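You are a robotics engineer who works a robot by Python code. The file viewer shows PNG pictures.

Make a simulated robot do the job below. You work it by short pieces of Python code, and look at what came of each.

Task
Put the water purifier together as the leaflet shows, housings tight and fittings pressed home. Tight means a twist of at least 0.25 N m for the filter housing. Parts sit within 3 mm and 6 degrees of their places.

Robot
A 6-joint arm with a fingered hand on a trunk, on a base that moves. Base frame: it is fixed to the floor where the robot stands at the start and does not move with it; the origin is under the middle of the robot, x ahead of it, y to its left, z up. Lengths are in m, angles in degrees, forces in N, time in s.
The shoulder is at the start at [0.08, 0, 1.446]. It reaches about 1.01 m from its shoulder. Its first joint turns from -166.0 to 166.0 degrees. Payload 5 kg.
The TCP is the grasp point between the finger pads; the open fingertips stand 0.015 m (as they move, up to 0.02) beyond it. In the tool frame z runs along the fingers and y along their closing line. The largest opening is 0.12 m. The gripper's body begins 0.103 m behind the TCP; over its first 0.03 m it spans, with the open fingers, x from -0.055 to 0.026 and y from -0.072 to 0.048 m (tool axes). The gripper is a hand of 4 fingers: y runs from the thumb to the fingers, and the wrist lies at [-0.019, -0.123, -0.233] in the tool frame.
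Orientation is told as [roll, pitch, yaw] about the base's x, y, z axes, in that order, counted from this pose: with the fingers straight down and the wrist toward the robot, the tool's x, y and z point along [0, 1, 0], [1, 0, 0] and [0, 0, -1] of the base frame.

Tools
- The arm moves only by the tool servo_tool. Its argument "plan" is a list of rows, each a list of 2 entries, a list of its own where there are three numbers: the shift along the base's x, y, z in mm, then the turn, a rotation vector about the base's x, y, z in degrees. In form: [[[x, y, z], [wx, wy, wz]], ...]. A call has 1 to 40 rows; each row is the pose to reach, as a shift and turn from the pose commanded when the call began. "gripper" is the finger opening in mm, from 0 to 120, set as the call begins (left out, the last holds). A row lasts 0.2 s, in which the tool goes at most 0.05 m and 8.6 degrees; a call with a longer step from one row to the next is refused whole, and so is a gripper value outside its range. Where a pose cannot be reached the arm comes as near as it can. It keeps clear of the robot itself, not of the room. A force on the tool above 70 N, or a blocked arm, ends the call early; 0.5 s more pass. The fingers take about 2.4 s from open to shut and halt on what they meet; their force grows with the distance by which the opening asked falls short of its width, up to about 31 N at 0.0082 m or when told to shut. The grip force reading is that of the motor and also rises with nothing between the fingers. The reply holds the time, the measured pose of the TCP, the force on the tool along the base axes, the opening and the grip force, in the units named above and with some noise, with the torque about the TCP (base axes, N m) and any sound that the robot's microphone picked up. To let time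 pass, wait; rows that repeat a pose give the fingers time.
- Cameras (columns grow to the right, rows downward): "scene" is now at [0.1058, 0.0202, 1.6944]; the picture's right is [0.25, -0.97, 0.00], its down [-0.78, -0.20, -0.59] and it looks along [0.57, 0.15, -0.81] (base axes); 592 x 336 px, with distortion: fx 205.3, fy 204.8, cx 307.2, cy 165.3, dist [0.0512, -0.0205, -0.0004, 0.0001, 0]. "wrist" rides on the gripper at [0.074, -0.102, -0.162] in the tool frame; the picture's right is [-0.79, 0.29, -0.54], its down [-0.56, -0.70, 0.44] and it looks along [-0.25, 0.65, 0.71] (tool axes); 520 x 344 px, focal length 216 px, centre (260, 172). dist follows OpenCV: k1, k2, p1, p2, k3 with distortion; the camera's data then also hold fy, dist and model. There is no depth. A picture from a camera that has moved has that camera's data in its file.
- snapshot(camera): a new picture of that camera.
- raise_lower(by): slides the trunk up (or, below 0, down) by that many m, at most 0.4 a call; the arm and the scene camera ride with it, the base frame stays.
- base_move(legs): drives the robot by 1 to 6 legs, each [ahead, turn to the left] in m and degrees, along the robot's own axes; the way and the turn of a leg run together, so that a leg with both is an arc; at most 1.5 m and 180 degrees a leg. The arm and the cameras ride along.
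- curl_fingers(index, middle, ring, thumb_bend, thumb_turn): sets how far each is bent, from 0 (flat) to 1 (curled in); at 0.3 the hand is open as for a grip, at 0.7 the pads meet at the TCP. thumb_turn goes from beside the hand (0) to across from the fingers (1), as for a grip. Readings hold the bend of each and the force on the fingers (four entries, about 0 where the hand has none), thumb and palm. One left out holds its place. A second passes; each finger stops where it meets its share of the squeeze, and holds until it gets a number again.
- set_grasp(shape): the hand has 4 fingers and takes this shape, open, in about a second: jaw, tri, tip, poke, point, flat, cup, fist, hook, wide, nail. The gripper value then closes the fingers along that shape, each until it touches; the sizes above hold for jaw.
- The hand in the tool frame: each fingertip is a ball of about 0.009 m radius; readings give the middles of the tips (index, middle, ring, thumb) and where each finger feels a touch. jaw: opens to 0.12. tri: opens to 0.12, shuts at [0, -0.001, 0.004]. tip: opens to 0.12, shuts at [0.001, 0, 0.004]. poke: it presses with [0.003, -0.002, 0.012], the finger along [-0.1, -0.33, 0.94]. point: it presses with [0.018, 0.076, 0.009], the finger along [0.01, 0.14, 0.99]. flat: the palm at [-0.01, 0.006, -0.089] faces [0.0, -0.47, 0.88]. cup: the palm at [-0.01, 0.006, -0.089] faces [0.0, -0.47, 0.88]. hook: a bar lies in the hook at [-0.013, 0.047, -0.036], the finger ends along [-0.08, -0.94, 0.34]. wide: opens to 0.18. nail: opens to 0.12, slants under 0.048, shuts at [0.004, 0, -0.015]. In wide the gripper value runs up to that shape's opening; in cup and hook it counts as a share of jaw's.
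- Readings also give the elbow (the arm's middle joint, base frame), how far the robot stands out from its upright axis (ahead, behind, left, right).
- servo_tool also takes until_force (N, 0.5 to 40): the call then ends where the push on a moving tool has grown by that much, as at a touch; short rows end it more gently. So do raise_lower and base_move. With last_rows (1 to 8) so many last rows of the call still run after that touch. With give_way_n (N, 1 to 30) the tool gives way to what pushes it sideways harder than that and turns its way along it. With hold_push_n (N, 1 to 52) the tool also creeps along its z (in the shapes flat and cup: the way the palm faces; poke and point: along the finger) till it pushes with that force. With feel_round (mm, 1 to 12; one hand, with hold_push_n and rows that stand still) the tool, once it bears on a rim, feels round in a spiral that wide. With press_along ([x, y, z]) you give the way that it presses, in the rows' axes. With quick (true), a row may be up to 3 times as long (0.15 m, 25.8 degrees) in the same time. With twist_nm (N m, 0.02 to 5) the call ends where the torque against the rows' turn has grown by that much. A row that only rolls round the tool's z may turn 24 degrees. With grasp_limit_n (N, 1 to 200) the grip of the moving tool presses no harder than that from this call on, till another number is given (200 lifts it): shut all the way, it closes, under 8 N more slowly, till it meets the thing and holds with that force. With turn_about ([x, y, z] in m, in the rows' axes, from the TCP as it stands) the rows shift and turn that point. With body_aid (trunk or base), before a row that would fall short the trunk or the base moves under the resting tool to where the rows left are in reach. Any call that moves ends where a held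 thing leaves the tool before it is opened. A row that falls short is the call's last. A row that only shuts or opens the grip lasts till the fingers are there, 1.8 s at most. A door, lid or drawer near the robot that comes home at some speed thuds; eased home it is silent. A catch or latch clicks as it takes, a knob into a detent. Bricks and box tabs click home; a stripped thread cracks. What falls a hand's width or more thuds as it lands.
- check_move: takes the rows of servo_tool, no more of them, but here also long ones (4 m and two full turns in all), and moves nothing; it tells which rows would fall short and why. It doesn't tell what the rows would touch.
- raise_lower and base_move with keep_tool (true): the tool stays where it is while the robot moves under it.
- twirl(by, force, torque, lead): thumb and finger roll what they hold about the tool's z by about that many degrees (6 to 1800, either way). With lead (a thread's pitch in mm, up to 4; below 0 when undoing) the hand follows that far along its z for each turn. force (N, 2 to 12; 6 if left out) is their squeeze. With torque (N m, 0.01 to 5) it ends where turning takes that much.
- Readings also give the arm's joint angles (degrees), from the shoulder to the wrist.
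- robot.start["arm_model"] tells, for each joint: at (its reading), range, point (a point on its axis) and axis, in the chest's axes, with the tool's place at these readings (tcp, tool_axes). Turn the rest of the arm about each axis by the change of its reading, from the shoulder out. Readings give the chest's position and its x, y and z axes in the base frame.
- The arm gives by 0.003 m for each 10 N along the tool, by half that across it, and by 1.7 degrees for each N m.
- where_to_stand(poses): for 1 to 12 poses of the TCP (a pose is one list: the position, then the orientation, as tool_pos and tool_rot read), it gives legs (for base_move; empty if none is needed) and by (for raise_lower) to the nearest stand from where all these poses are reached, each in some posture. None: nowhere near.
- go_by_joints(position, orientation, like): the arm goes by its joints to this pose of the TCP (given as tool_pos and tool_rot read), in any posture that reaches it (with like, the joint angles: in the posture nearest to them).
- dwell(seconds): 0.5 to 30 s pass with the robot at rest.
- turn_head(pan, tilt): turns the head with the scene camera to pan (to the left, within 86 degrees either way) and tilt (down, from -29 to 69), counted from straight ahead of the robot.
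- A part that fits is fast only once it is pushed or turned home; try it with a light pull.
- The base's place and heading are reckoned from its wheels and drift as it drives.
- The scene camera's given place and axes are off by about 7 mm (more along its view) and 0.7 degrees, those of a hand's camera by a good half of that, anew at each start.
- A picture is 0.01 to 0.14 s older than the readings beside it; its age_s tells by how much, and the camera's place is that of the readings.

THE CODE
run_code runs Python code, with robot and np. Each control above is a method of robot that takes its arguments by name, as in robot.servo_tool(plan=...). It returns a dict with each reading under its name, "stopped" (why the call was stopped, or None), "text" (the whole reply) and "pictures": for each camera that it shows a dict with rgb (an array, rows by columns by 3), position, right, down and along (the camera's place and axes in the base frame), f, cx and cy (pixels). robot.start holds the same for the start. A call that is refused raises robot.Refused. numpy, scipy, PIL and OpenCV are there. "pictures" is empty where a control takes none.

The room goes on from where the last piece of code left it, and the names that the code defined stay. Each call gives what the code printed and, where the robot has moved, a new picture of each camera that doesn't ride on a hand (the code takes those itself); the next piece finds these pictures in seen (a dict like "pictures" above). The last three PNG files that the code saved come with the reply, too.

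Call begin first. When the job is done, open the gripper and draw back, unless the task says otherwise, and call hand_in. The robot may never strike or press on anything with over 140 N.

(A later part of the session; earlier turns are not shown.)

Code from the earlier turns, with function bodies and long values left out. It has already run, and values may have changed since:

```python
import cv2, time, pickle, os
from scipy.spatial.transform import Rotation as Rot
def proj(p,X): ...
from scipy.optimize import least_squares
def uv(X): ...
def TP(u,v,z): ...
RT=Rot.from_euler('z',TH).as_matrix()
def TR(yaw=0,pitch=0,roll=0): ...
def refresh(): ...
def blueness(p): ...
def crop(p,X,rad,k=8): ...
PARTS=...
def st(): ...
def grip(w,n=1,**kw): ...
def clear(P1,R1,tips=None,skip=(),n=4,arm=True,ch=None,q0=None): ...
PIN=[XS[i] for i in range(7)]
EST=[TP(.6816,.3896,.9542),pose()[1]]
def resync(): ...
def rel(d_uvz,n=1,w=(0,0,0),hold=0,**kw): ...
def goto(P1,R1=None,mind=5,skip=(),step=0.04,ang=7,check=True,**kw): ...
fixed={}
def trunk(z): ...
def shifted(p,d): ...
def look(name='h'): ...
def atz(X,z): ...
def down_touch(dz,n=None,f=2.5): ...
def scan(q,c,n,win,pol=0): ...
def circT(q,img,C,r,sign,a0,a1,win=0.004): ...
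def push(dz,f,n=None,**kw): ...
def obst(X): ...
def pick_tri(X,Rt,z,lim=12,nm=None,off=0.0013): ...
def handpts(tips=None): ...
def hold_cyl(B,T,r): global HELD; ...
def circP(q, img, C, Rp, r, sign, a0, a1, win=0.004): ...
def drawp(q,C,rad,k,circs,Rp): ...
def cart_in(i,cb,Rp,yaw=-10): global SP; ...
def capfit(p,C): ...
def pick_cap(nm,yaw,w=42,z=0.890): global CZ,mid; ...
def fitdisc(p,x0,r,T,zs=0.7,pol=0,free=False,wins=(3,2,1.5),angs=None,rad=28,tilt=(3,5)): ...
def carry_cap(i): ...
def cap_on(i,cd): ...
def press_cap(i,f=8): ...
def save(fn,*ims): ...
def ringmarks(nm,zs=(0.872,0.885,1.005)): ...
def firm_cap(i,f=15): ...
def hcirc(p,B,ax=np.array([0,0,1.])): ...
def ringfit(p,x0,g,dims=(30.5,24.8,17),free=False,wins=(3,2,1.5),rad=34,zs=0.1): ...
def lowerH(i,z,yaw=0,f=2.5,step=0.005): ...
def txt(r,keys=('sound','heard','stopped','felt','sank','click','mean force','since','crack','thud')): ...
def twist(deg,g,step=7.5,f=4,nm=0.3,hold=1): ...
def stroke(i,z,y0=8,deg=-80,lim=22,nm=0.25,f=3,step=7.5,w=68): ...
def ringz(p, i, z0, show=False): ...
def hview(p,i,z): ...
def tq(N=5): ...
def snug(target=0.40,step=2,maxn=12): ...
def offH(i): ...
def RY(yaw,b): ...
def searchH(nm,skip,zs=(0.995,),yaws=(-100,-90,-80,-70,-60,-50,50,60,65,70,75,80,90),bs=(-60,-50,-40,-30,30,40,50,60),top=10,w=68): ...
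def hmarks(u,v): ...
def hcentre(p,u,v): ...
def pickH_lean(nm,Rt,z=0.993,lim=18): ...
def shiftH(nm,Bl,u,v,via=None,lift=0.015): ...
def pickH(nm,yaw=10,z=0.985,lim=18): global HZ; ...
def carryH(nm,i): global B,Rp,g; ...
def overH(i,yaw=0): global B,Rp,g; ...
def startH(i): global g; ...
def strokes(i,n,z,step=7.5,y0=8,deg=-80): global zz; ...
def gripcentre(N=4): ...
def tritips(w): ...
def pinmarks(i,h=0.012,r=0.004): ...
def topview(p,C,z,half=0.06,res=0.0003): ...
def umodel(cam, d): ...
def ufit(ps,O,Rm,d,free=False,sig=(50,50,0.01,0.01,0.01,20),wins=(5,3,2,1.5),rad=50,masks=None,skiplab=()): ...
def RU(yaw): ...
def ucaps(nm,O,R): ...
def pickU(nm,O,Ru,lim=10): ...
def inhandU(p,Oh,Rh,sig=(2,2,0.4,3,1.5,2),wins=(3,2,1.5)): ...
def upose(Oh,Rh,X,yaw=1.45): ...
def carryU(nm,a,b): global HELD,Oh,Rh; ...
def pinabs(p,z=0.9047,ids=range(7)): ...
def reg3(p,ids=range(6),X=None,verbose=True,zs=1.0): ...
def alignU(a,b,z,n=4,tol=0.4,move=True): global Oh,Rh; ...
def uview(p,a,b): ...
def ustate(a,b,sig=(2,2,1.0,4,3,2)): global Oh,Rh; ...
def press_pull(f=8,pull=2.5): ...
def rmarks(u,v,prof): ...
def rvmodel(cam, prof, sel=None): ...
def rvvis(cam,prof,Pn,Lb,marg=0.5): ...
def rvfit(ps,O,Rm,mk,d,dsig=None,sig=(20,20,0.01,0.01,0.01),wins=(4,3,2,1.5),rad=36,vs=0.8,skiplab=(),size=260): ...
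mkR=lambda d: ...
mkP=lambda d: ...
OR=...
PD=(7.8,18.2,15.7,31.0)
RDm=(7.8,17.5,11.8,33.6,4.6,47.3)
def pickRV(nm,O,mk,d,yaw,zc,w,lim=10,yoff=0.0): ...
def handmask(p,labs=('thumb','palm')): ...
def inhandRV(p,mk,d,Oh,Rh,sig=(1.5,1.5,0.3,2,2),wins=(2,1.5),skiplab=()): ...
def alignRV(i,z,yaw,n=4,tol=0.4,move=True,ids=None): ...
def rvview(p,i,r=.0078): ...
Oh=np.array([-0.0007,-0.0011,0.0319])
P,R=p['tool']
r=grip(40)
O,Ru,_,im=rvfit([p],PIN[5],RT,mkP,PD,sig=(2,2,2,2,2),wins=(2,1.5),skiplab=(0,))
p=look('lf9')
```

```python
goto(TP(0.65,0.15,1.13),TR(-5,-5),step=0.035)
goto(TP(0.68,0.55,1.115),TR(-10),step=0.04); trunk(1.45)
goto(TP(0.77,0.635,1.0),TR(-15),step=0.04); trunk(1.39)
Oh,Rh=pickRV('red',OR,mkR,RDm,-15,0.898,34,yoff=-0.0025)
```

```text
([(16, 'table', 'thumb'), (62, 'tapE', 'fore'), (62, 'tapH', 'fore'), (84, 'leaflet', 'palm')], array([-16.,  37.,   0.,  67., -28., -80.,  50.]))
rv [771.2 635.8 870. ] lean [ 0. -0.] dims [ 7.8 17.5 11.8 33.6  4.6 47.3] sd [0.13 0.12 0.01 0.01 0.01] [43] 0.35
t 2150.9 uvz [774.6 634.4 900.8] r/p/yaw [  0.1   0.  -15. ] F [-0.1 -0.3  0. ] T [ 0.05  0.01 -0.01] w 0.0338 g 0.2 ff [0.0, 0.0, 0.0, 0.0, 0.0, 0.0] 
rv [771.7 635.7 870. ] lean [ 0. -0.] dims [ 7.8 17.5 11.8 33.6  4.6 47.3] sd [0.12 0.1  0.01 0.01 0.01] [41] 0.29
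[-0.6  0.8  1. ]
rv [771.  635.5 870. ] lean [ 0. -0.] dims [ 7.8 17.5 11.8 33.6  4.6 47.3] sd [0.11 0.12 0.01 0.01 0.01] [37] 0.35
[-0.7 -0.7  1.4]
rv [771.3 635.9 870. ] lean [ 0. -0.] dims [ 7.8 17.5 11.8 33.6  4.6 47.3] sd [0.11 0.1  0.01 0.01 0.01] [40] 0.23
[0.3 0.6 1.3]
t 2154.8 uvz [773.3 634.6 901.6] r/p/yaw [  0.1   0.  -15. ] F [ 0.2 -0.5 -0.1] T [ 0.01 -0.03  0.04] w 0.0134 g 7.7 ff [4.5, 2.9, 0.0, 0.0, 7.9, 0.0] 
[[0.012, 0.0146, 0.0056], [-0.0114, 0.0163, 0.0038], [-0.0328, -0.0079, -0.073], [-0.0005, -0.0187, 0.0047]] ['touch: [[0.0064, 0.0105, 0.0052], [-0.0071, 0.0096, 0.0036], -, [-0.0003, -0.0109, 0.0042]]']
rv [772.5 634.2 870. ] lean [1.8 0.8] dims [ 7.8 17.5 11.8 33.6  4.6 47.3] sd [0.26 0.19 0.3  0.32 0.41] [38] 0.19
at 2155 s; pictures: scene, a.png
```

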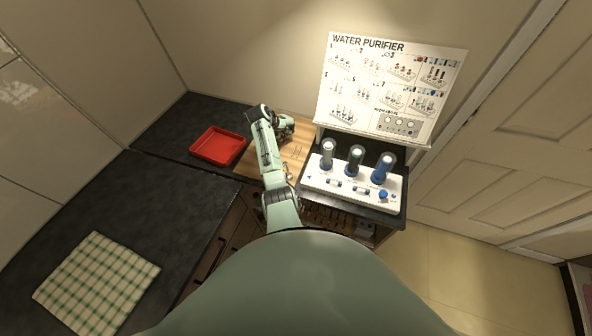

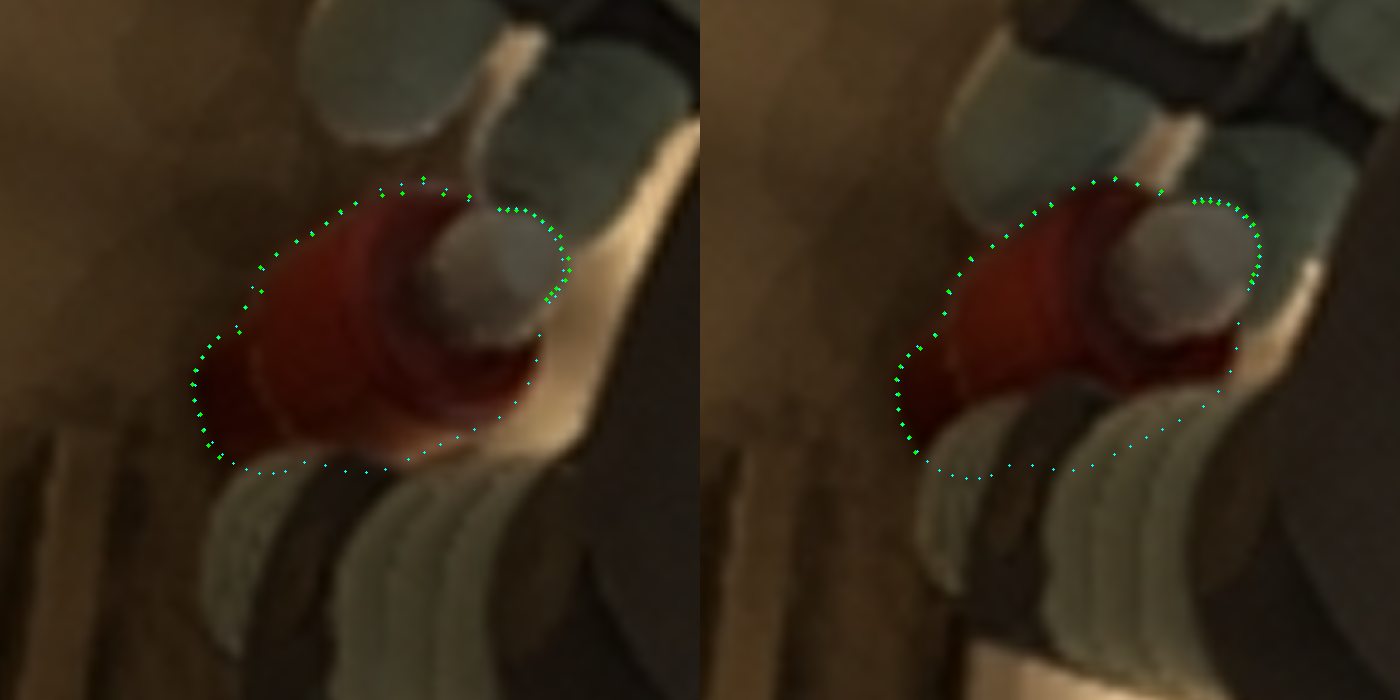

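```python
PARTS.pop('red'); Rh0=EST[1].T@RT
rel((0,0,25),4,hold=1); refresh(); st(); p=look(); Oh,Rh,im1=inhandRV(p,mkR,RDm,Oh,Rh)
HELD=[(Oh+Rh[:,2]*0.008,0.009,'held'),(Oh+Rh[:,2]*0.024,0.013,'held')]
goto(TP(0.76,0.63,1.0),step=0.03); trunk(1.48)
goto(TP(0.68,0.58,1.09),TR(-15),step=0.03)
goto(TP(0.59,0.445,1.085),TR(-25),step=0.03)
goto(TP(0.59,0.445,1.01),TR(-28),step=0.03); trunk(1.44)
goto(TP(0.592,0.44,0.975),TR(-28),step=0.02)
p=look('rd1'); Oh,Rh,im=inhandRV(p,mkR,RDm,Oh,Rh); print(pinabs(p,ids=(0,))); print(clear(atz(PIN[0],0.936),TR(-28),skip=['manifold'])); save('a.png',im1,im,p['rgb'])
```

```text
t 2156.7 uvz [772.6 635.3 926. ] r/p/yaw [  0.1   0.  -15. ] F [-0.2  0.1  0.2] T [-0.01 -0.01  0.01] w 0.0133 g 9.2 ff [6.3, 3.8, 0.1, 0.1, 10.0, 0.0] 
rv [771.8 633.4 895.3] lean [3.2 1.5] dims [ 7.8 17.5 11.8 33.6  4.6 47.3] sd [0.26 0.2  0.3  0.29 0.39] [38] 0.18
  in hand [-1.3 -1.  31. ] axis [ 0.041  0.047 -0.998]
rv [591.4 440.9 943. ] lean [ 2.  -0.5] dims [ 7.8 17.5 11.8 33.6  4.6 47.3] sd [0.29 0.27 0.31 0.45 0.44] [31] 0.22
  in hand [-0.7 -0.9 31.1] axis [ 0.013  0.038 -0.999]
{0: (array([598.8, 437. ]), np.float64(8.9))}
([(13, 'k1', 'f1'), (31, 'V1', 'f2'), (31, 'V1a', 'f2'), (32, 'table', 'held')], array([-11.,   4.,   0., 115., -31., -96.,  49.]))
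at 2170 s; pictures: scene, a.png
```

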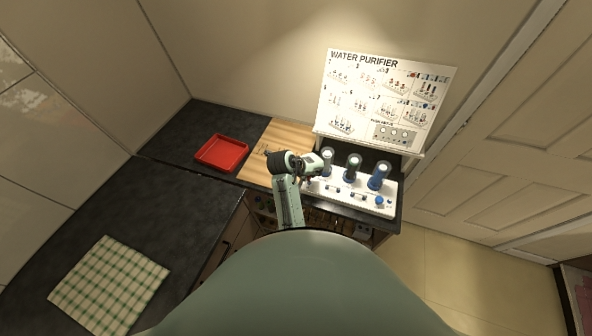

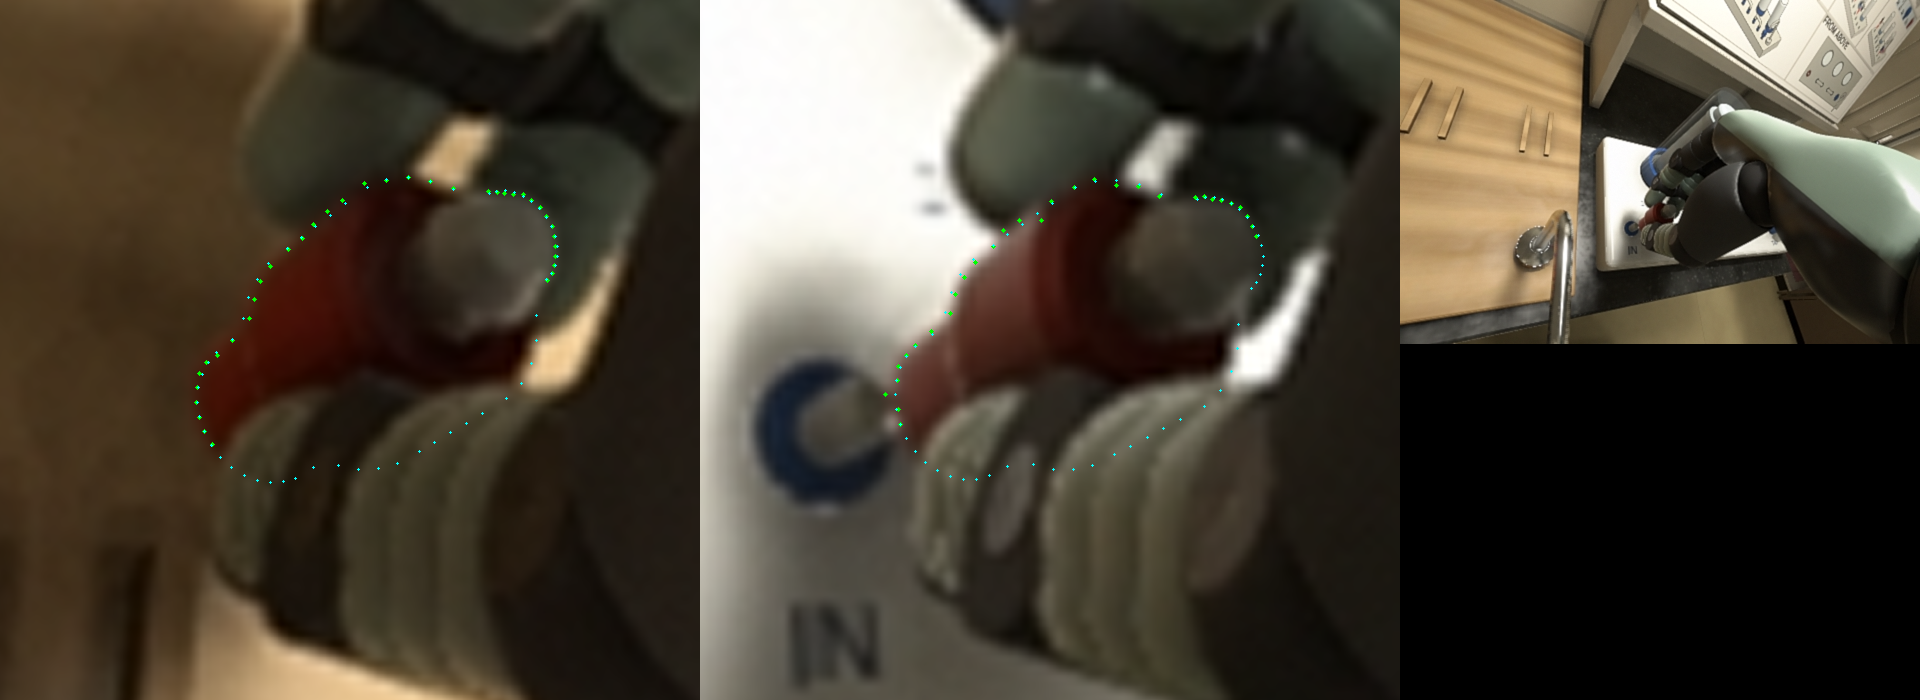

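```python
Oh=np.array([-0.0009,-0.001,0.031]); Rh=Rot.from_rotvec(np.cross([0,0,-1.],[0.018,0.036,-1])).as_matrix()@Rh0
p=alignRV(0,0.930,-28,n=3); a=rvview(p,0)
rel((0,0,-8),3,hold=1); refresh()
p=alignRV(0,0.922,-28,move=False,tol=0.5); st(); print(clear(EST[0]-[0,0,.018],EST[1],skip=['manifold']))
save('a.png',a,rvview(p,0))
```

```text
reg [0] [ 0.5 -1.1  0. ] res 0.0
 off [-0.59 -0.47 -0.22]
  reg [0] [ 0.4 -0.7  0. ] res 0.0
 off [-0.53 -0.62 -0.24]
no pins
 off [ 0.53 -0.58  0.25]
no pins
 off [ 0.3  -0.89  0.79]
no pins
 off [ 0.13 -0.39  0.61]
t 2175.3 uvz [598.8 438.4 953. ] r/p/yaw [  0.9  -2.2 -27.8] F [-0.2 -0.2 -0.4] T [-0.02  0.02  0.03] w 0.0125 g 9.3 ff [8.0, 4.5, 0.1, 0.1, 9.0, 0.1] 
([(14, 'k1', 'f1'), (31, 'V1', 'f2'), (31, 'V1a', 'f2'), (32, 'table', 'held')], array([-12.,   2.,   0., 116., -33., -94.,  50.]))
at 2175 s; pictures: scene, a.png
```

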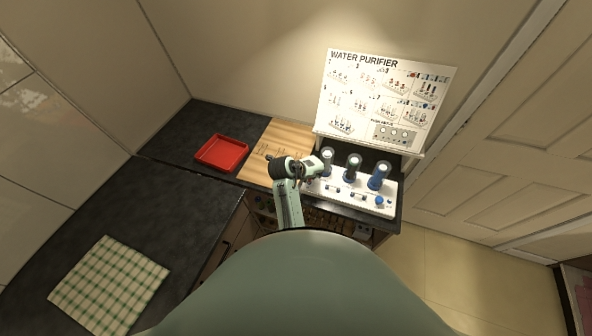

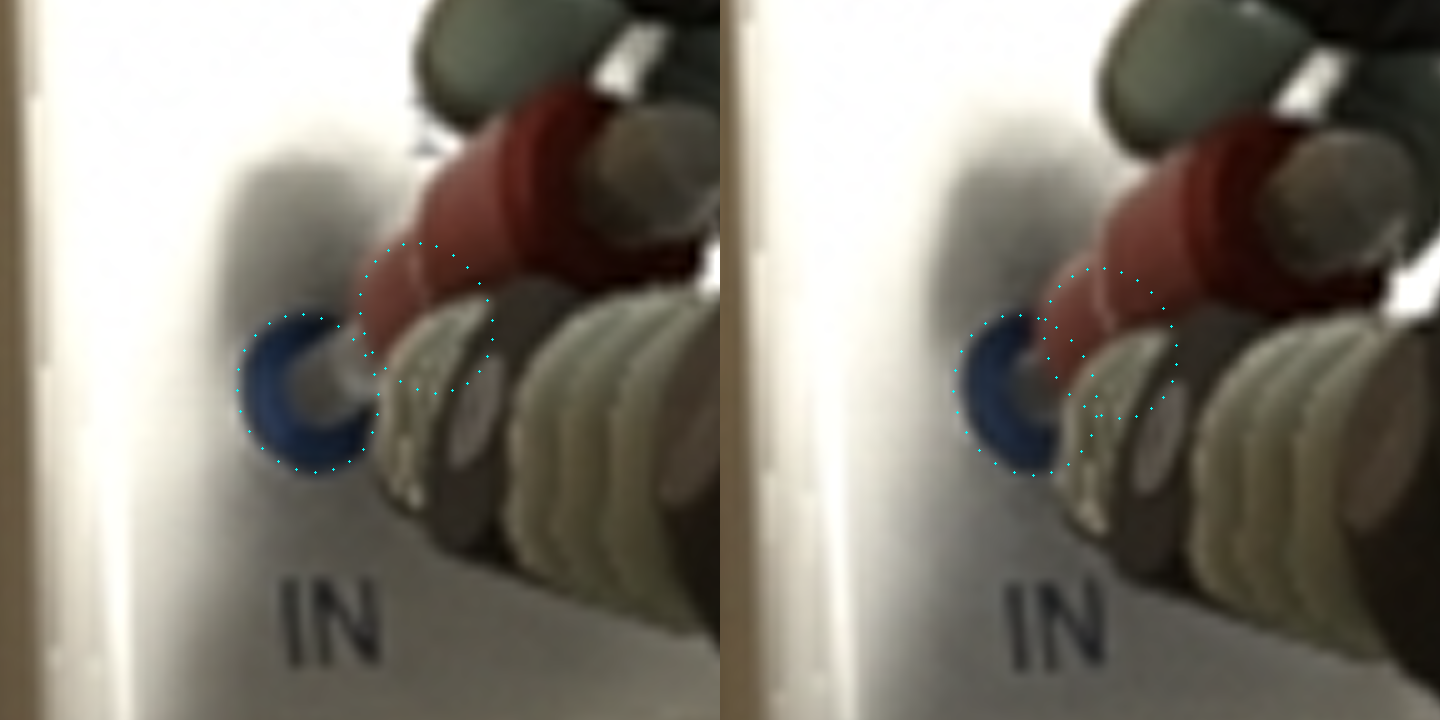

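```python
def regarc(p,i,half=85):
    cam=uv(p['position']-PIN[i]); a0=np.degrees(np.arctan2(cam[1],cam[0]))
    o=circT(p,blueness(p),PIN[i],0.0087,-1,a0-half,a0+half,win=0.003); d=o[0]-PIN[i]; print('  arc',(uv(d)*1000).round(2),np.round(o[2:],2))
    EST[0]=EST[0]-d; return shifted(p,d)
for k in range(3):
    p=regarc(look(),0); Oh,Rh,im=inhandRV(p,mkR,RDm,Oh,Rh,wins=(2.5,1.5)); P,R=p['tool']; d=uv(P+R@Oh-PIN[0])*1000; print(' off',d.round(2))
    if np.hypot(d[0],d[1])<0.5 or k==2: break
    rel((-0.75*d[0],-0.75*d[1],0),1,hold=1); refresh()
st(); save('a.png',im,rvview(p,0))
```

```text
arc [ 0.3  -1.45  0.  ] [0.21 0.89]
rv [598.  440.7 922.6] lean [-0.4 -1.3] dims [ 7.8 17.5 11.8 33.6  4.6 47.3] sd [0.33 0.24 0.3  0.41 0.48] [32] 0.26
  in hand [ 0.1 -1.6 31. ] axis [-0.007  0.044 -0.999]
 off [-0.27  2.18 17.92]
  arc [ 0.83 -0.93  0.  ] [0.2 1. ]
rv [598.3 438.3 922.8] lean [-1.5 -0.9] dims [ 7.8 17.5 11.8 33.6  4.6 47.3] sd [0.29 0.26 0.3  0.42 0.42] [33] 0.21
  in hand [ 0.1 -0.6 31.1] axis [-0.01   0.023 -1.   ]
 off [ 0.01 -0.22 18.1 ]
t 2176.3 uvz [598.2 436.1 953.7] r/p/yaw [  0.9  -2.2 -27.8] F [-0.  -0.3 -0.2] T [-0.02  0.    0.01] w 0.0125 g 9.9 ff [7.8, 4.6, 0.0, 0.1, 9.0, 0.1]
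at 2176 s; pictures: scene, a.png
```

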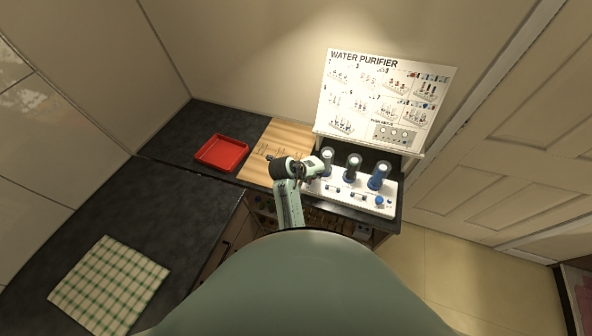

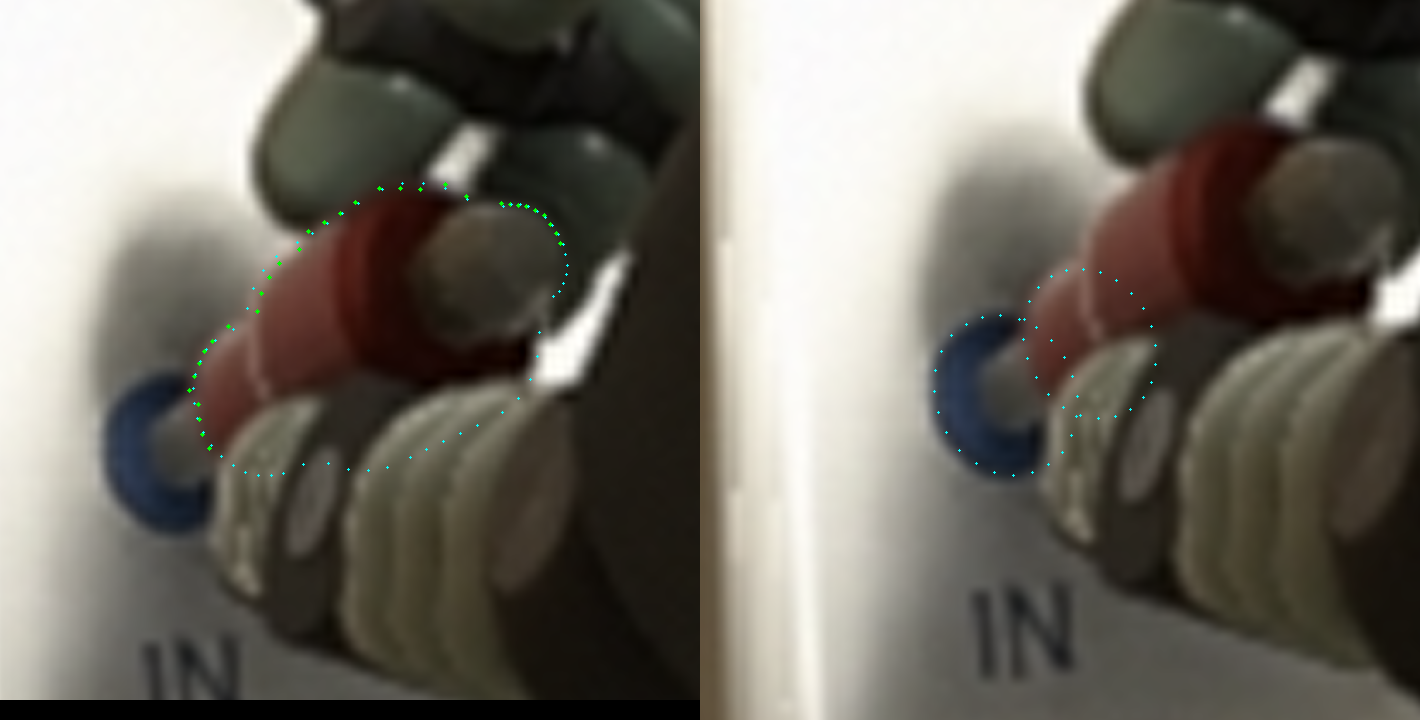

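```python
r=down_touch(22,15,f=3); txt(r)
p=look(); P,R=p['tool']; print(uv(P+R@Oh-PIN[0])*1000); save('a.png',rvview(p,0))
```

```text
t 2179.8 uvz [598.1 437.1 937.9] r/p/yaw [  0.9  -2.2 -27.8] F [-1.2  0.5 -0.9] T [-0.    0.01  0.01] w 0.0114 g 10.2 ff [5.7, 2.1, 0.0, 0.1, 9.5, 0.0] 
['touch: [[0.0078, 0.0084, 0.0054], [-0.007, 0.0102, 0.0047], -, [0.0011, -0.0119, 0.0047]]']
["stopped in row 13: the force on the tool changed by as much as was asked; the commanded pose now lies on the row's line, as far along as the tool got"]
[ 1.0285 -1.1278  2.6423]
at 2180 s; pictures: scene, a.png
```

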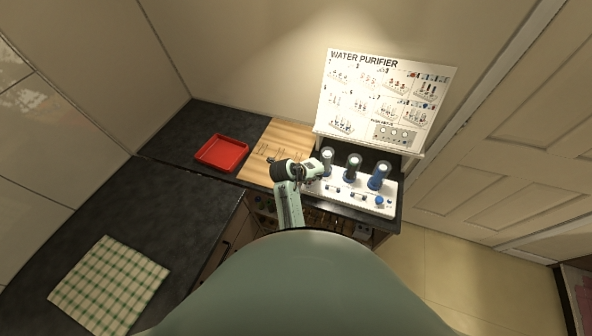

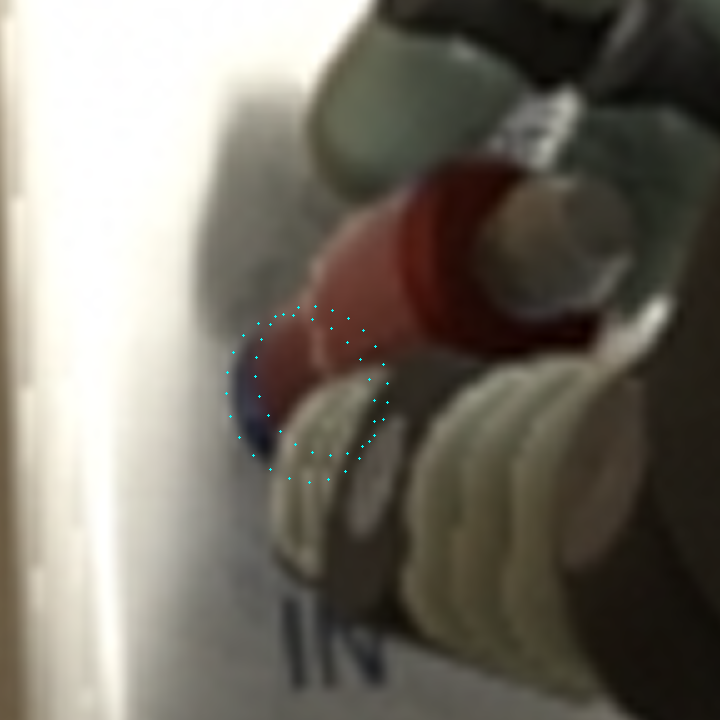

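```python
press_pull(f=7)
p=look(); P,R=p['tool']; print(uv(P+R@Oh-PIN[0])*1000); save('a.png',rvview(p,0))
```

```text
['mean force: [-1.15, 2.57, 5.71]', 'heard: snap']
t 2182.2 uvz [598.6 437.3 935.9] r/p/yaw [  1.1  -2.3 -27.9] F [-1.9  2.6  5.7] T [ 0.02  0.04 -0.01] w 0.0145 g 10.0 ff [9.1, 4.9, 0.1, 0.1, 11.7, 0.0] 
t 2183.8 uvz [598.6 437.3 936.1] r/p/yaw [  1.   -2.2 -27.8] F [-1.5  2.6  2. ] T [0.03 0.03 0.  ] w 0.0146 g 9.9 ff [8.6, 4.6, 0.0, 0.1, 10.8, 0.0] 
["stopped in row 7: the force on the tool changed by as much as was asked; the commanded pose now lies on the row's line, as far along as the tool got"]
t 2186.3 uvz [598.7 437.4 936.3] r/p/yaw [  1.   -2.2 -27.8] F [-1.5  2.4 -0.2] T [-0.01  0.07 -0.04] w 0.0146 g 9.5 ff [8.2, 4.4, 0.0, 0.0, 10.6, 0.1] 
['mean force: [-0.75, 2.96, 2.39]']
t 2188.1 uvz [598.7 437.4 936.1] r/p/yaw [  1.   -2.2 -27.8] F [-1.6  2.5  2.6] T [ 0.02  0.02 -0.01] w 0.0143 g 9.8 ff [8.6, 4.6, 0.0, 0.1, 11.0, 0.1] 
[ 1.3866 -0.8434  0.2306]
at 2188 s; pictures: scene, a.png
```

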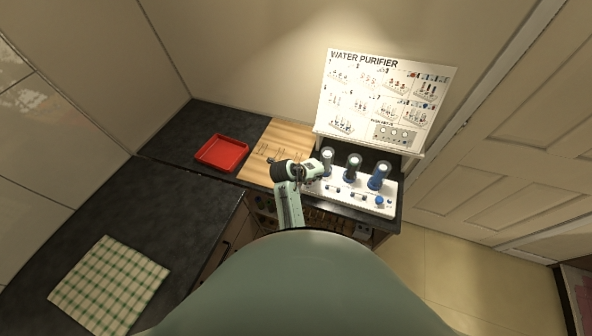

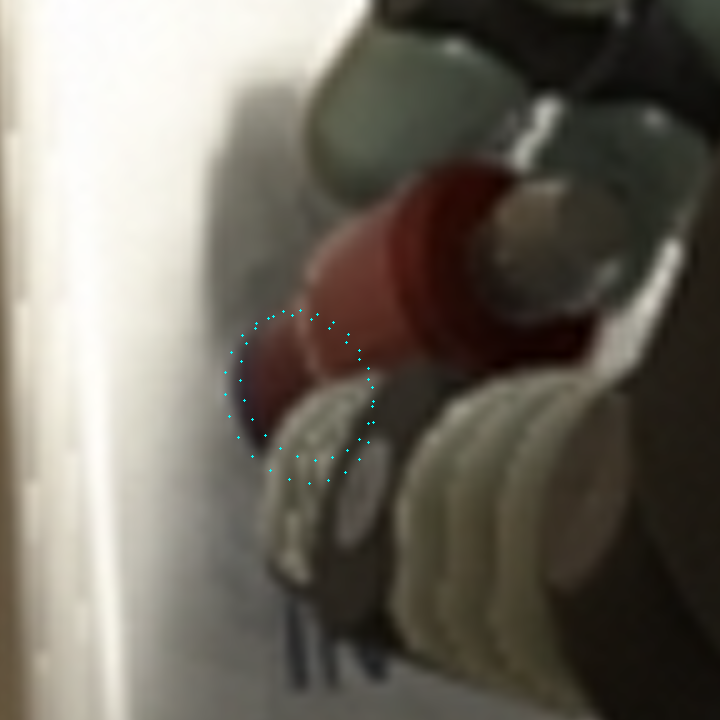

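```python
r=grip(32); txt(r); resync(); HELD=[]
rel((-2,0,45),5,hold=1); refresh(); PARTS['redIn']=(0.5983,0.4385,0.012,0.954)
goto(TP(0.59,0.44,1.03),TR(-15),step=0.03); pa=look('t1')
O,Ru,_,im=rvfit([pa],PIN[0],RT,mkR,RDm,sig=(2,2,2,2,2),wins=(2,1.5),skiplab=(0,)); print(uv(O-PIN[0])*1000)
goto(TP(0.59,0.46,1.07),TR(-10),step=0.03); trunk(1.48)
goto(TP(0.60,0.53,1.07),TR(15),step=0.03); pb=look('t2')
goto(TP(0.58,0.55,1.07),TR(-35),step=0.03); pc=look('t3')
goto(TP(0.58,0.50,1.06),TR(-10,0,-30),step=0.03); pd=look('t4')
save('a.png',np.vstack([np.hstack([pa['rgb'],pb['rgb']]),np.hstack([pc['rgb'],pd['rgb']])])); save('b.png',im[0])
```

```text
['mean force: [-0.97, 1.64, 0.88]']
rv [601.1 435.1 896.9] lean [-0.7 -0.3] dims [ 7.8 17.5 11.8 33.6  4.6 47.3] sd [0.88 0.78 2.07 1.58 1.44] [30] 0.12
[ 2.77   -3.3862 -7.8153]
NOT MOVED would fall short: row 8, 9 (row 8: joint 5 at its end (1 is at the shoulder); short by 0.003 m and 3.0 degrees; the last pose is in reach with the trunk moved by 0.05 m; with body_aid the robot looks for a place from which the rows are in reach)
fingertips at the last pose, as now bent (base frame): [[0.769, 0.27, 1.065], [0.75, 0.258, 1.065], [0.713, 0.274, 1.135], [0.732, 0.307, 1.066]]
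Traceback (most recent call last):
  File "code226", line 7, in <module>
    goto(TP(0.58,0.55,1.07),TR(-35),step=0.03); pc=look('t3')
    ~~~~^^^^^^^^^^^^^^^^^^^^^^^^^^^^^^^^^^^^^^
  File "code45", line 29, in goto
    if not t.startswith('every row'): print('NOT MOVED',t); raise RuntimeError('unreachable')
                                                            ^^^^^^^^^^^^^^^^^^^^^^^^^^^^^^^^^
RuntimeError: unreachable
at 2199 s; pictures: scene
```

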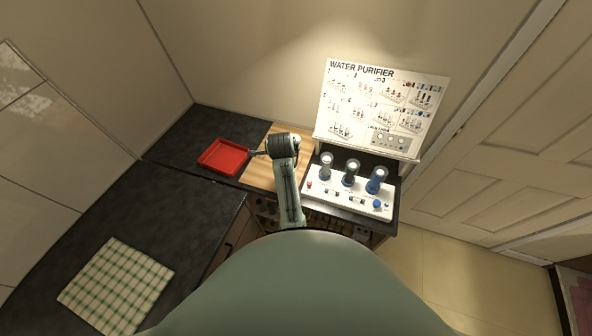

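```python
trunk(1.54)
goto(TP(0.58,0.55,1.07),TR(-30),step=0.03); pc=look('t3')
goto(TP(0.58,0.49,1.06),TR(0,0,-30),step=0.03); pd=look('t4')
save('a.png',cv2.resize(np.vstack([np.hstack([pa['rgb'],pb['rgb']]),np.hstack([pc['rgb'],pd['rgb']])]),None,fx=1.5,fy=1.5,interpolation=cv2.INTER_CUBIC)); save('b.png',im[0])
```

```text
at 2206 s; pictures: scene, a.png, b.png
```

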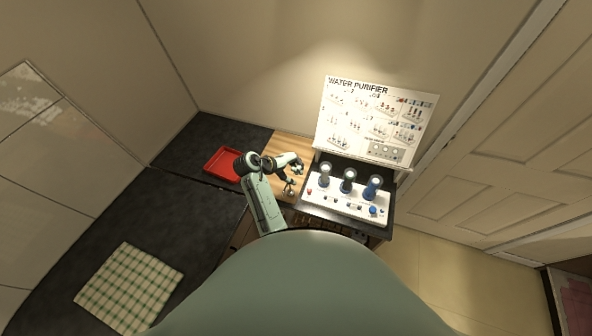

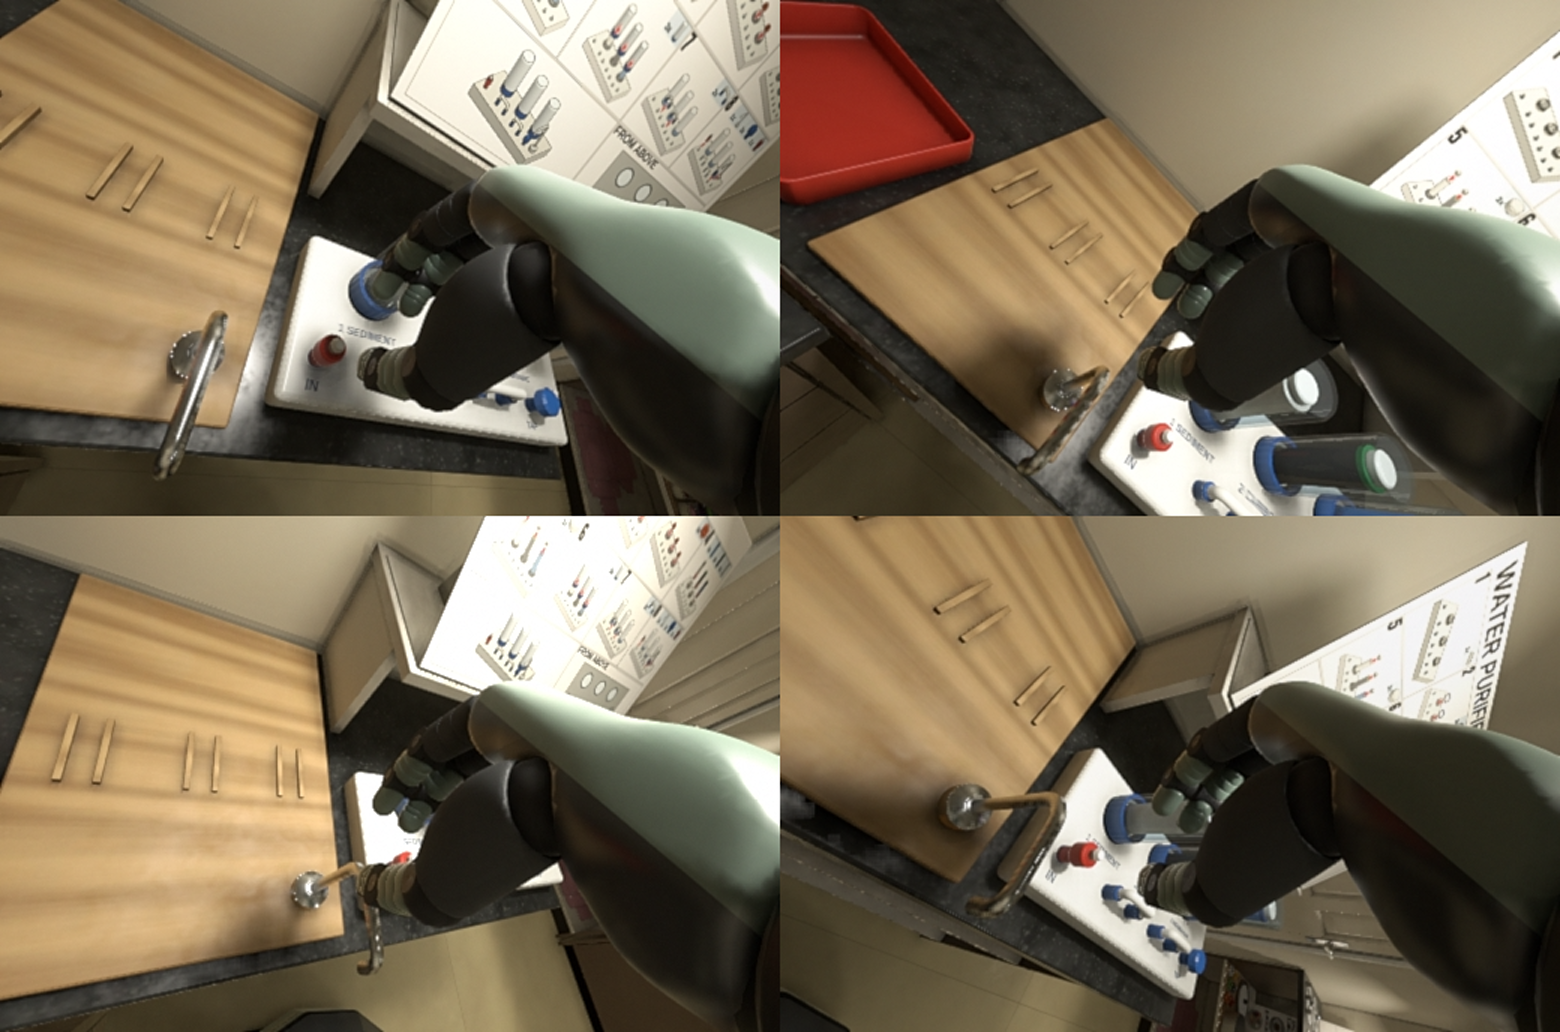

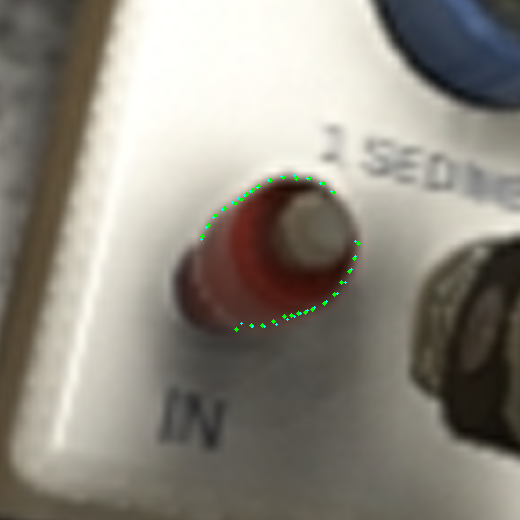

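```python
def tmodel(cam,d):
    # part frame: x along the spout's arm, z up, origin under the foot; mm
    rf,hf,rt,H,rb,Lx,rb2,zn=d; Pn=[];Tn=[];Lb=[]; ez=np.array([0,0,1.]); ex=np.array([1.,0,0])
    def sil(c,t,r,lab):
        v=cam-c; v=v-t*(v@t); D=np.linalg.norm(v); v/=D; s=np.cross(t,v); k=min(r/D,0.9)
        for sg in (-1,1): Pn.append(c+r*(k*v+sg*np.sqrt(1-k*k)*s)); Tn.append(t); Lb.append(lab)
    a0=np.arctan2(cam[1],cam[0])
    for a in np.radians(np.linspace(-80,80,21)):
        o=np.array([np.cos(a0+a),np.sin(a0+a),0]); Pn.append(rf*o); Tn.append(np.cross(ez,o)); Lb.append(0)
    for a in np.radians(np.r_[np.linspace(100,155,8),np.linspace(205,260,8)]):
        o=np.array([np.cos(a0+a),np.sin(a0+a),0]); Pn.append(rf*o+ez*hf); Tn.append(np.cross(ez,o)); Lb.append(1)
    for h in np.linspace(0,1,12): sil(ez*(45+h*(H-rb-45)),ez,rt,2)
    for a in np.radians(np.linspace(15,75,4)): sil(ex*rb*(1-np.cos(a))+ez*(H-rb+rb*np.sin(a)),ex*np.sin(a)+ez*np.cos(a),rt,3)
    for h in np.linspace(0,1,10): sil(ex*(rb+h*(Lx-rb-rb2))+ez*H,ex,rt,4)
    for a in np.radians(np.linspace(15,90,5)): sil(ex*(Lx-rb2+rb2*np.sin(a))+ez*(H-rb2+rb2*np.cos(a)),ex*np.cos(a)-ez*np.sin(a),rt,5)
    for h in (0.4,0.8): sil(ex*Lx+ez*(H-rb2-h*zn),ez,rt,6)
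    return np.array(Pn),np.array(Tn),np.array(Lb)
def gfit(ps,O,Rm,model,d,dsig=None,sig=(20,20,0.01,0.01,0.01,20),wins=(6,4,2.5,1.5),rad=80,vs=0.8,skiplab=(),size=260,cen=(25,0,70),labs=('thumb','palm')):
    nd=len(d); nv=len(ps); x=np.r_[np.zeros(6),d,np.zeros(3*nv)].astype(float); x0=x.copy(); dsig=np.array(dsig if dsig is not None else [0.002]*nd)
    if nv==1: vs=0.002
    def pose_(x): return O+RT@x[:3]/1000, Rot.from_rotvec(RT@np.radians(x[3:6])).as_matrix()@Rm
    def pts(x,j):
        p=ps[j]; o,R=pose_(x); o=o+x[6+nd+3*j:9+nd+3*j]/1000; Pn,Tn,Lb=model(R.T@(p['position']-o)*1000,x[6:6+nd])
        return o+Pn@R.T/1000,Tn@R.T,Lb
    masks=[handmask(p,labs) for p in ps]
    for win in wins:
        obs=[]
        for j,(p,m) in enumerate(zip(ps,masks)):
            X,T,Lb=pts(x,j); c=proj(p,X); t=proj(p,X+T*1e-4)-c; n=np.c_[t[:,1],-t[:,0]]; n/=np.linalg.norm(n,axis=1)[:,None]
            ok,Q=scan(p,c,n,win,0); ij=np.clip(Q.round().astype(int),0,[519,343]); ok&=(m[ij[:,1],ij[:,0]]==0)&~np.isin(Lb,skiplab)&(Q[:,0]>2)&(Q[:,0]<517)&(Q[:,1]>2)&(Q[:,1]<341)
            obs.append((ok,Q,n))
        f=lambda x:np.r_[np.concatenate([((proj(ps[j],pts(x,j)[0])-Q)*n).sum(1)[ok]/0.35 for j,(ok,Q,n) in enumerate(obs)]),x[:6]/sig,(x[6:6+nd]-x0[6:6+nd])/dsig,x[6+nd:]/vs]
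        o=least_squares(f,x,loss='cauchy' if win<3 else 'soft_l1',max_nfev=25); x=o.x
    Oo,Ro=pose_(x); ne=sum(ok.sum() for ok,_,_ in obs); e=Rot.from_matrix(RT.T@Ro).as_euler('xyz',degrees=True)
    print('fit',(uv(Oo)*1000).round(1),'rpy',e.round(1),'dims',x[6:6+nd].round(1),'sd',np.sqrt(np.diag(np.linalg.pinv(o.jac.T@o.jac)))[:6].round(2),[int(ok.sum()) for ok,_,_ in obs],round(np.median(np.abs(o.fun[:ne]))*.35,2))
    ims=[]
    for j,(p,(ok,Q,n)) in enumerate(zip(ps,obs)):
        C=Oo+Ro@np.array(cen)/1000; k=size/rad; im=crop(p,C,rad,k).copy(); q0=proj(p,C)[0]
        for c in Q[ok]: cv2.circle(im,tuple(((c-q0+rad)*k).round().astype(int)),2,(255,0,0),-1)
        for c in proj(p,pts(x,j)[0]): cv2.circle(im,tuple(((c-q0+rad)*k).round().astype(int)),1,(0,255,255),-1)
        ims.append(im)
    return Oo,Ro,x[6:6+nd],ims
def RZ(yaw): return RT@Rot.from_euler('z',yaw,degrees=True).as_matrix()
names=('t1','t2','t4','rd1','pn1','t3')
OT,RTp,TD,ims=gfit([fixed[n] for n in names],TP(0.585,0.530,0.870),RZ(182),tmodel,(19.5,8,5.5,126,14,72,14,12),dsig=(2,4,1,10,5,10,5,.01),vs=1.0)
save('a.png',np.vstack([np.hstack(ims[:3]),np.hstack(ims[3:])]))
```

```text
fit [586.4 529.9 870. ] rpy [   0.     0.  -179.7] dims [ 18.5  14.3   4.2 130.2  27.4  75.5  10.5  12. ] sd [1.04 0.68 0.01 0.01 0.01 0.12] [100, 101, 103, 90, 69, 96] 0.33
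at 2206 s; pictures: a.png
```

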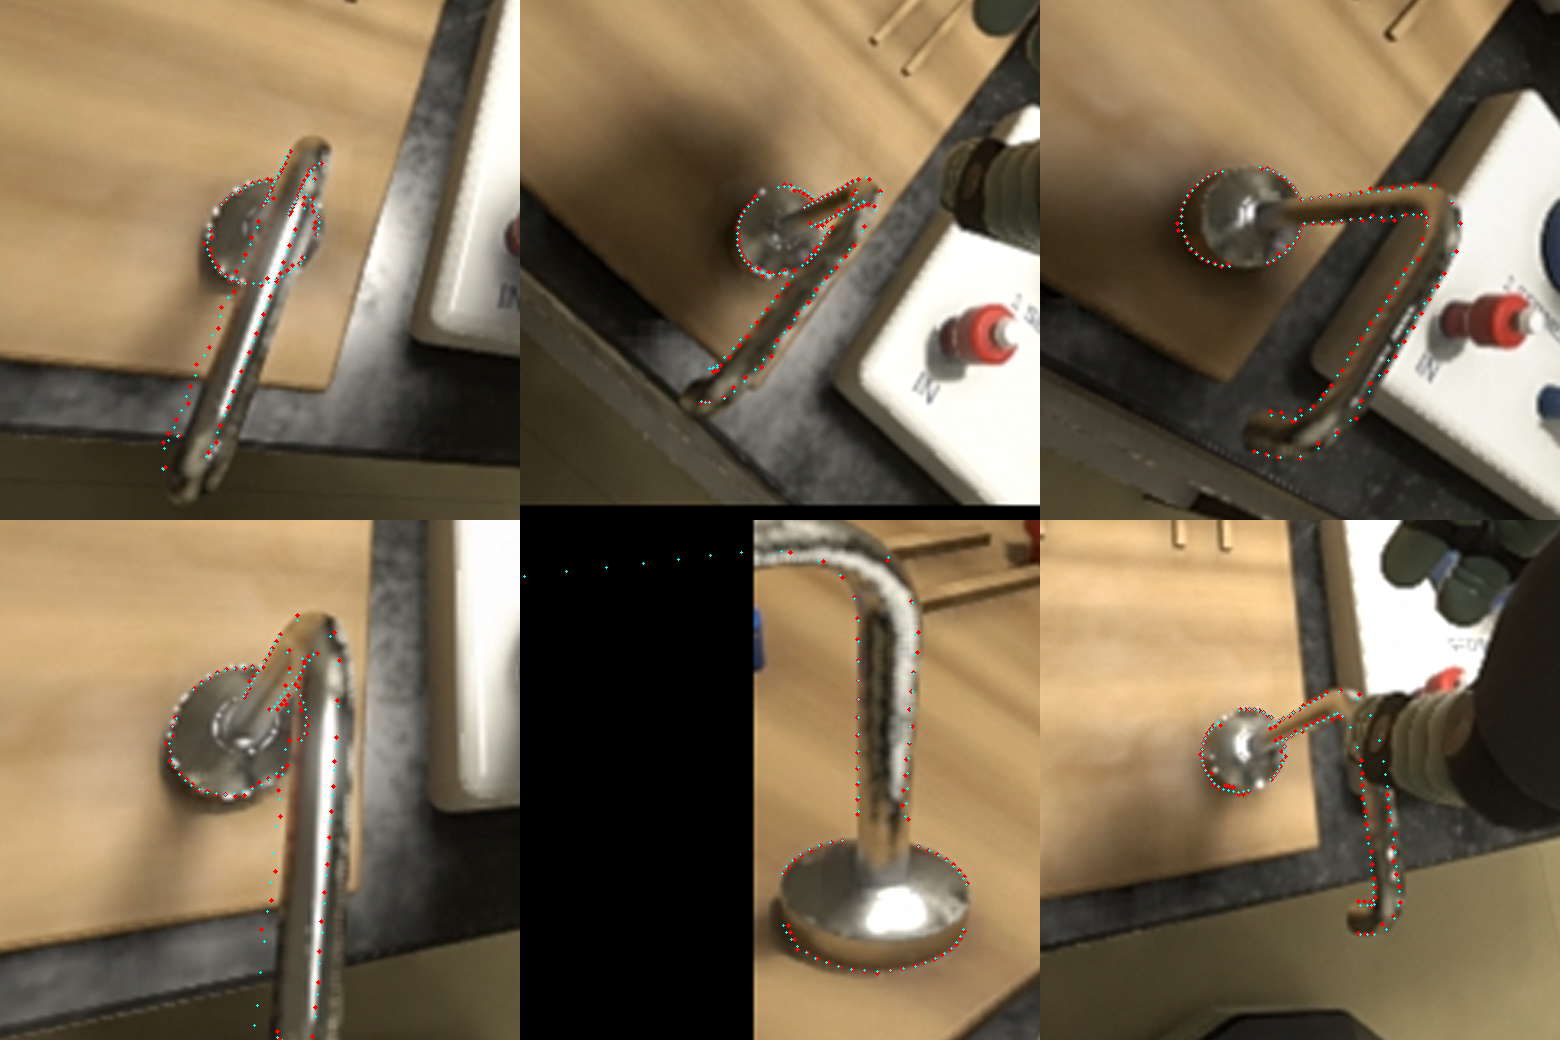

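```python
def gshow(ps,O,Rm,model,d,rad=80,size=260,cen=(25,0,70)):
    ims=[]
    for p in ps:
        Pn,_,_=model(Rm.T@(p['position']-O)*1000,d); X=O+Pn@Rm.T/1000
        C=O+Rm@np.array(cen)/1000; k=size/rad; im=crop(p,C,rad,k).copy(); q0=proj(p,C)[0]
        for c in proj(p,X): cv2.circle(im,tuple(((c-q0+rad)*k).round().astype(int)),1,(0,255,255),-1)
        ims.append(im)
    return ims
ims=gshow([fixed[n] for n in names],TP(0.586,0.5295,0.870),RZ(181.5),tmodel,(20,12,5,136,16,78,14,12))
save('a.png',np.vstack([np.hstack(ims[:3]),np.hstack(ims[3:])]))
```

```text
at 2206 s; pictures: a.png
```

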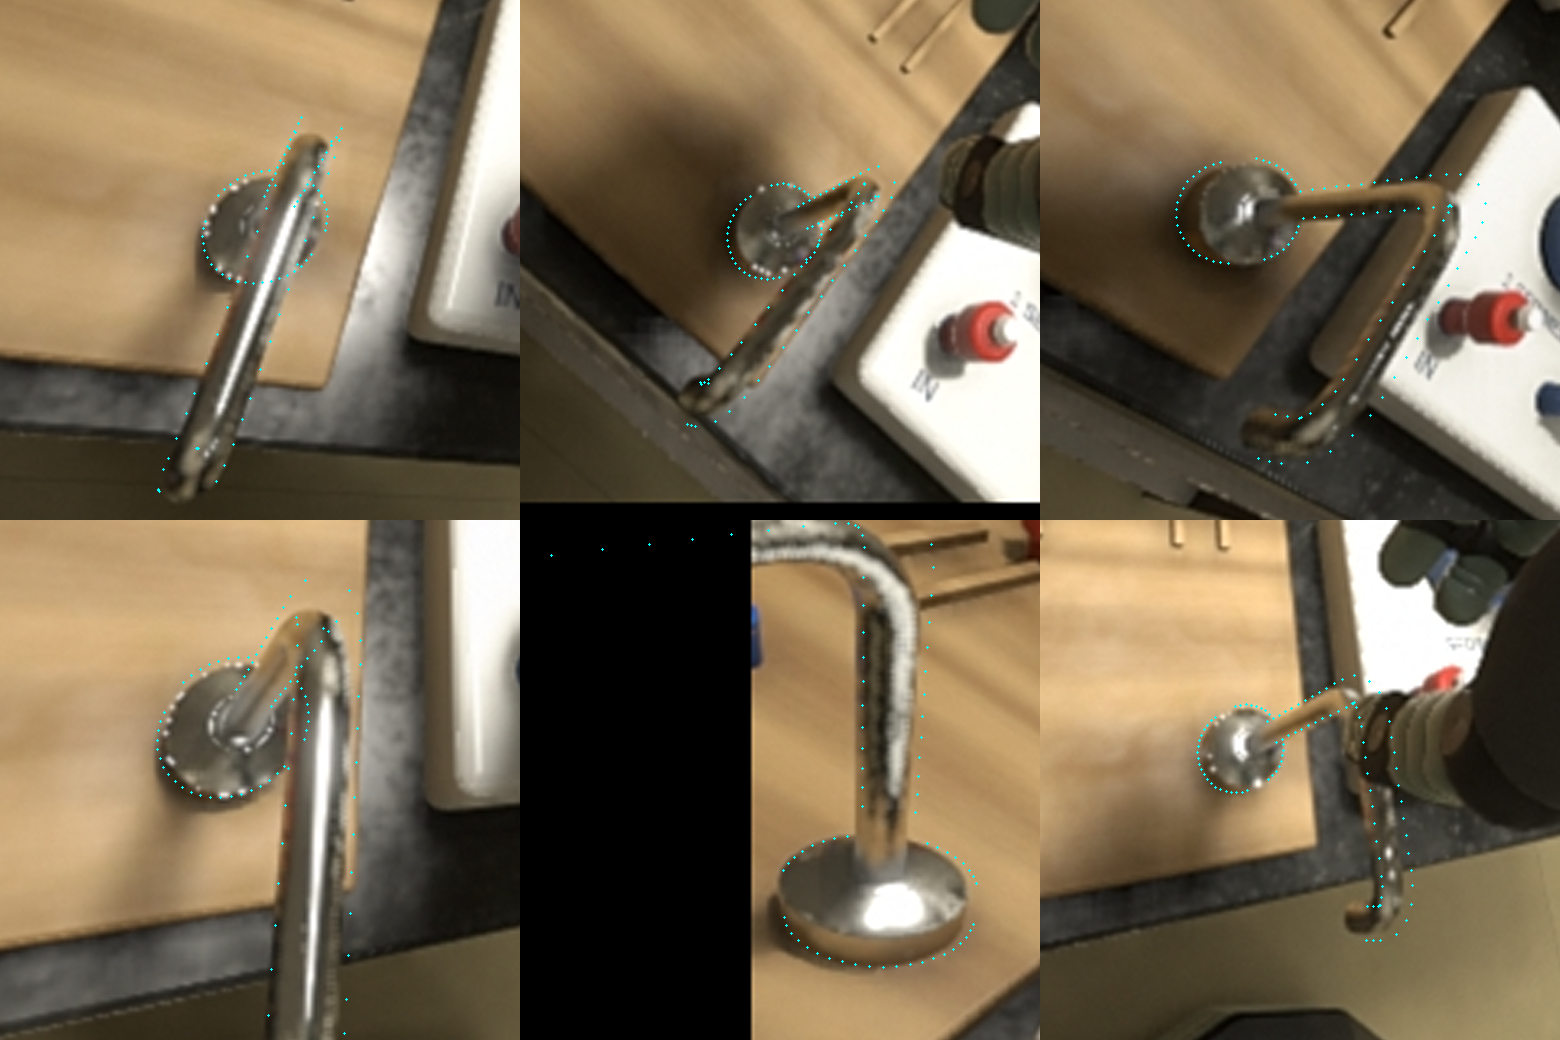

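```python
OT,RTp,TD,ims=gfit([fixed[n] for n in names],TP(0.585,0.530,0.870),RZ(182.5),tmodel,(19.5,10,4.7,130,24,80,22,8),dsig=(1,3,0.1,3,3,3,3,.01),vs=0.8,wins=(2.5,2,1.5))
save('a.png',np.vstack([np.hstack(ims[:3]),np.hstack(ims[3:])]))
```

```text
fit [584.4 529.3 870. ] rpy [   0.     0.  -178.1] dims [ 18.3  15.4   4.8 130.4  25.9  79.2  19.6   8. ] sd [0.49 0.43 0.01 0.01 0.01 0.1 ] [102, 102, 103, 91, 70, 92] 0.3
at 2206 s; pictures: a.png
```

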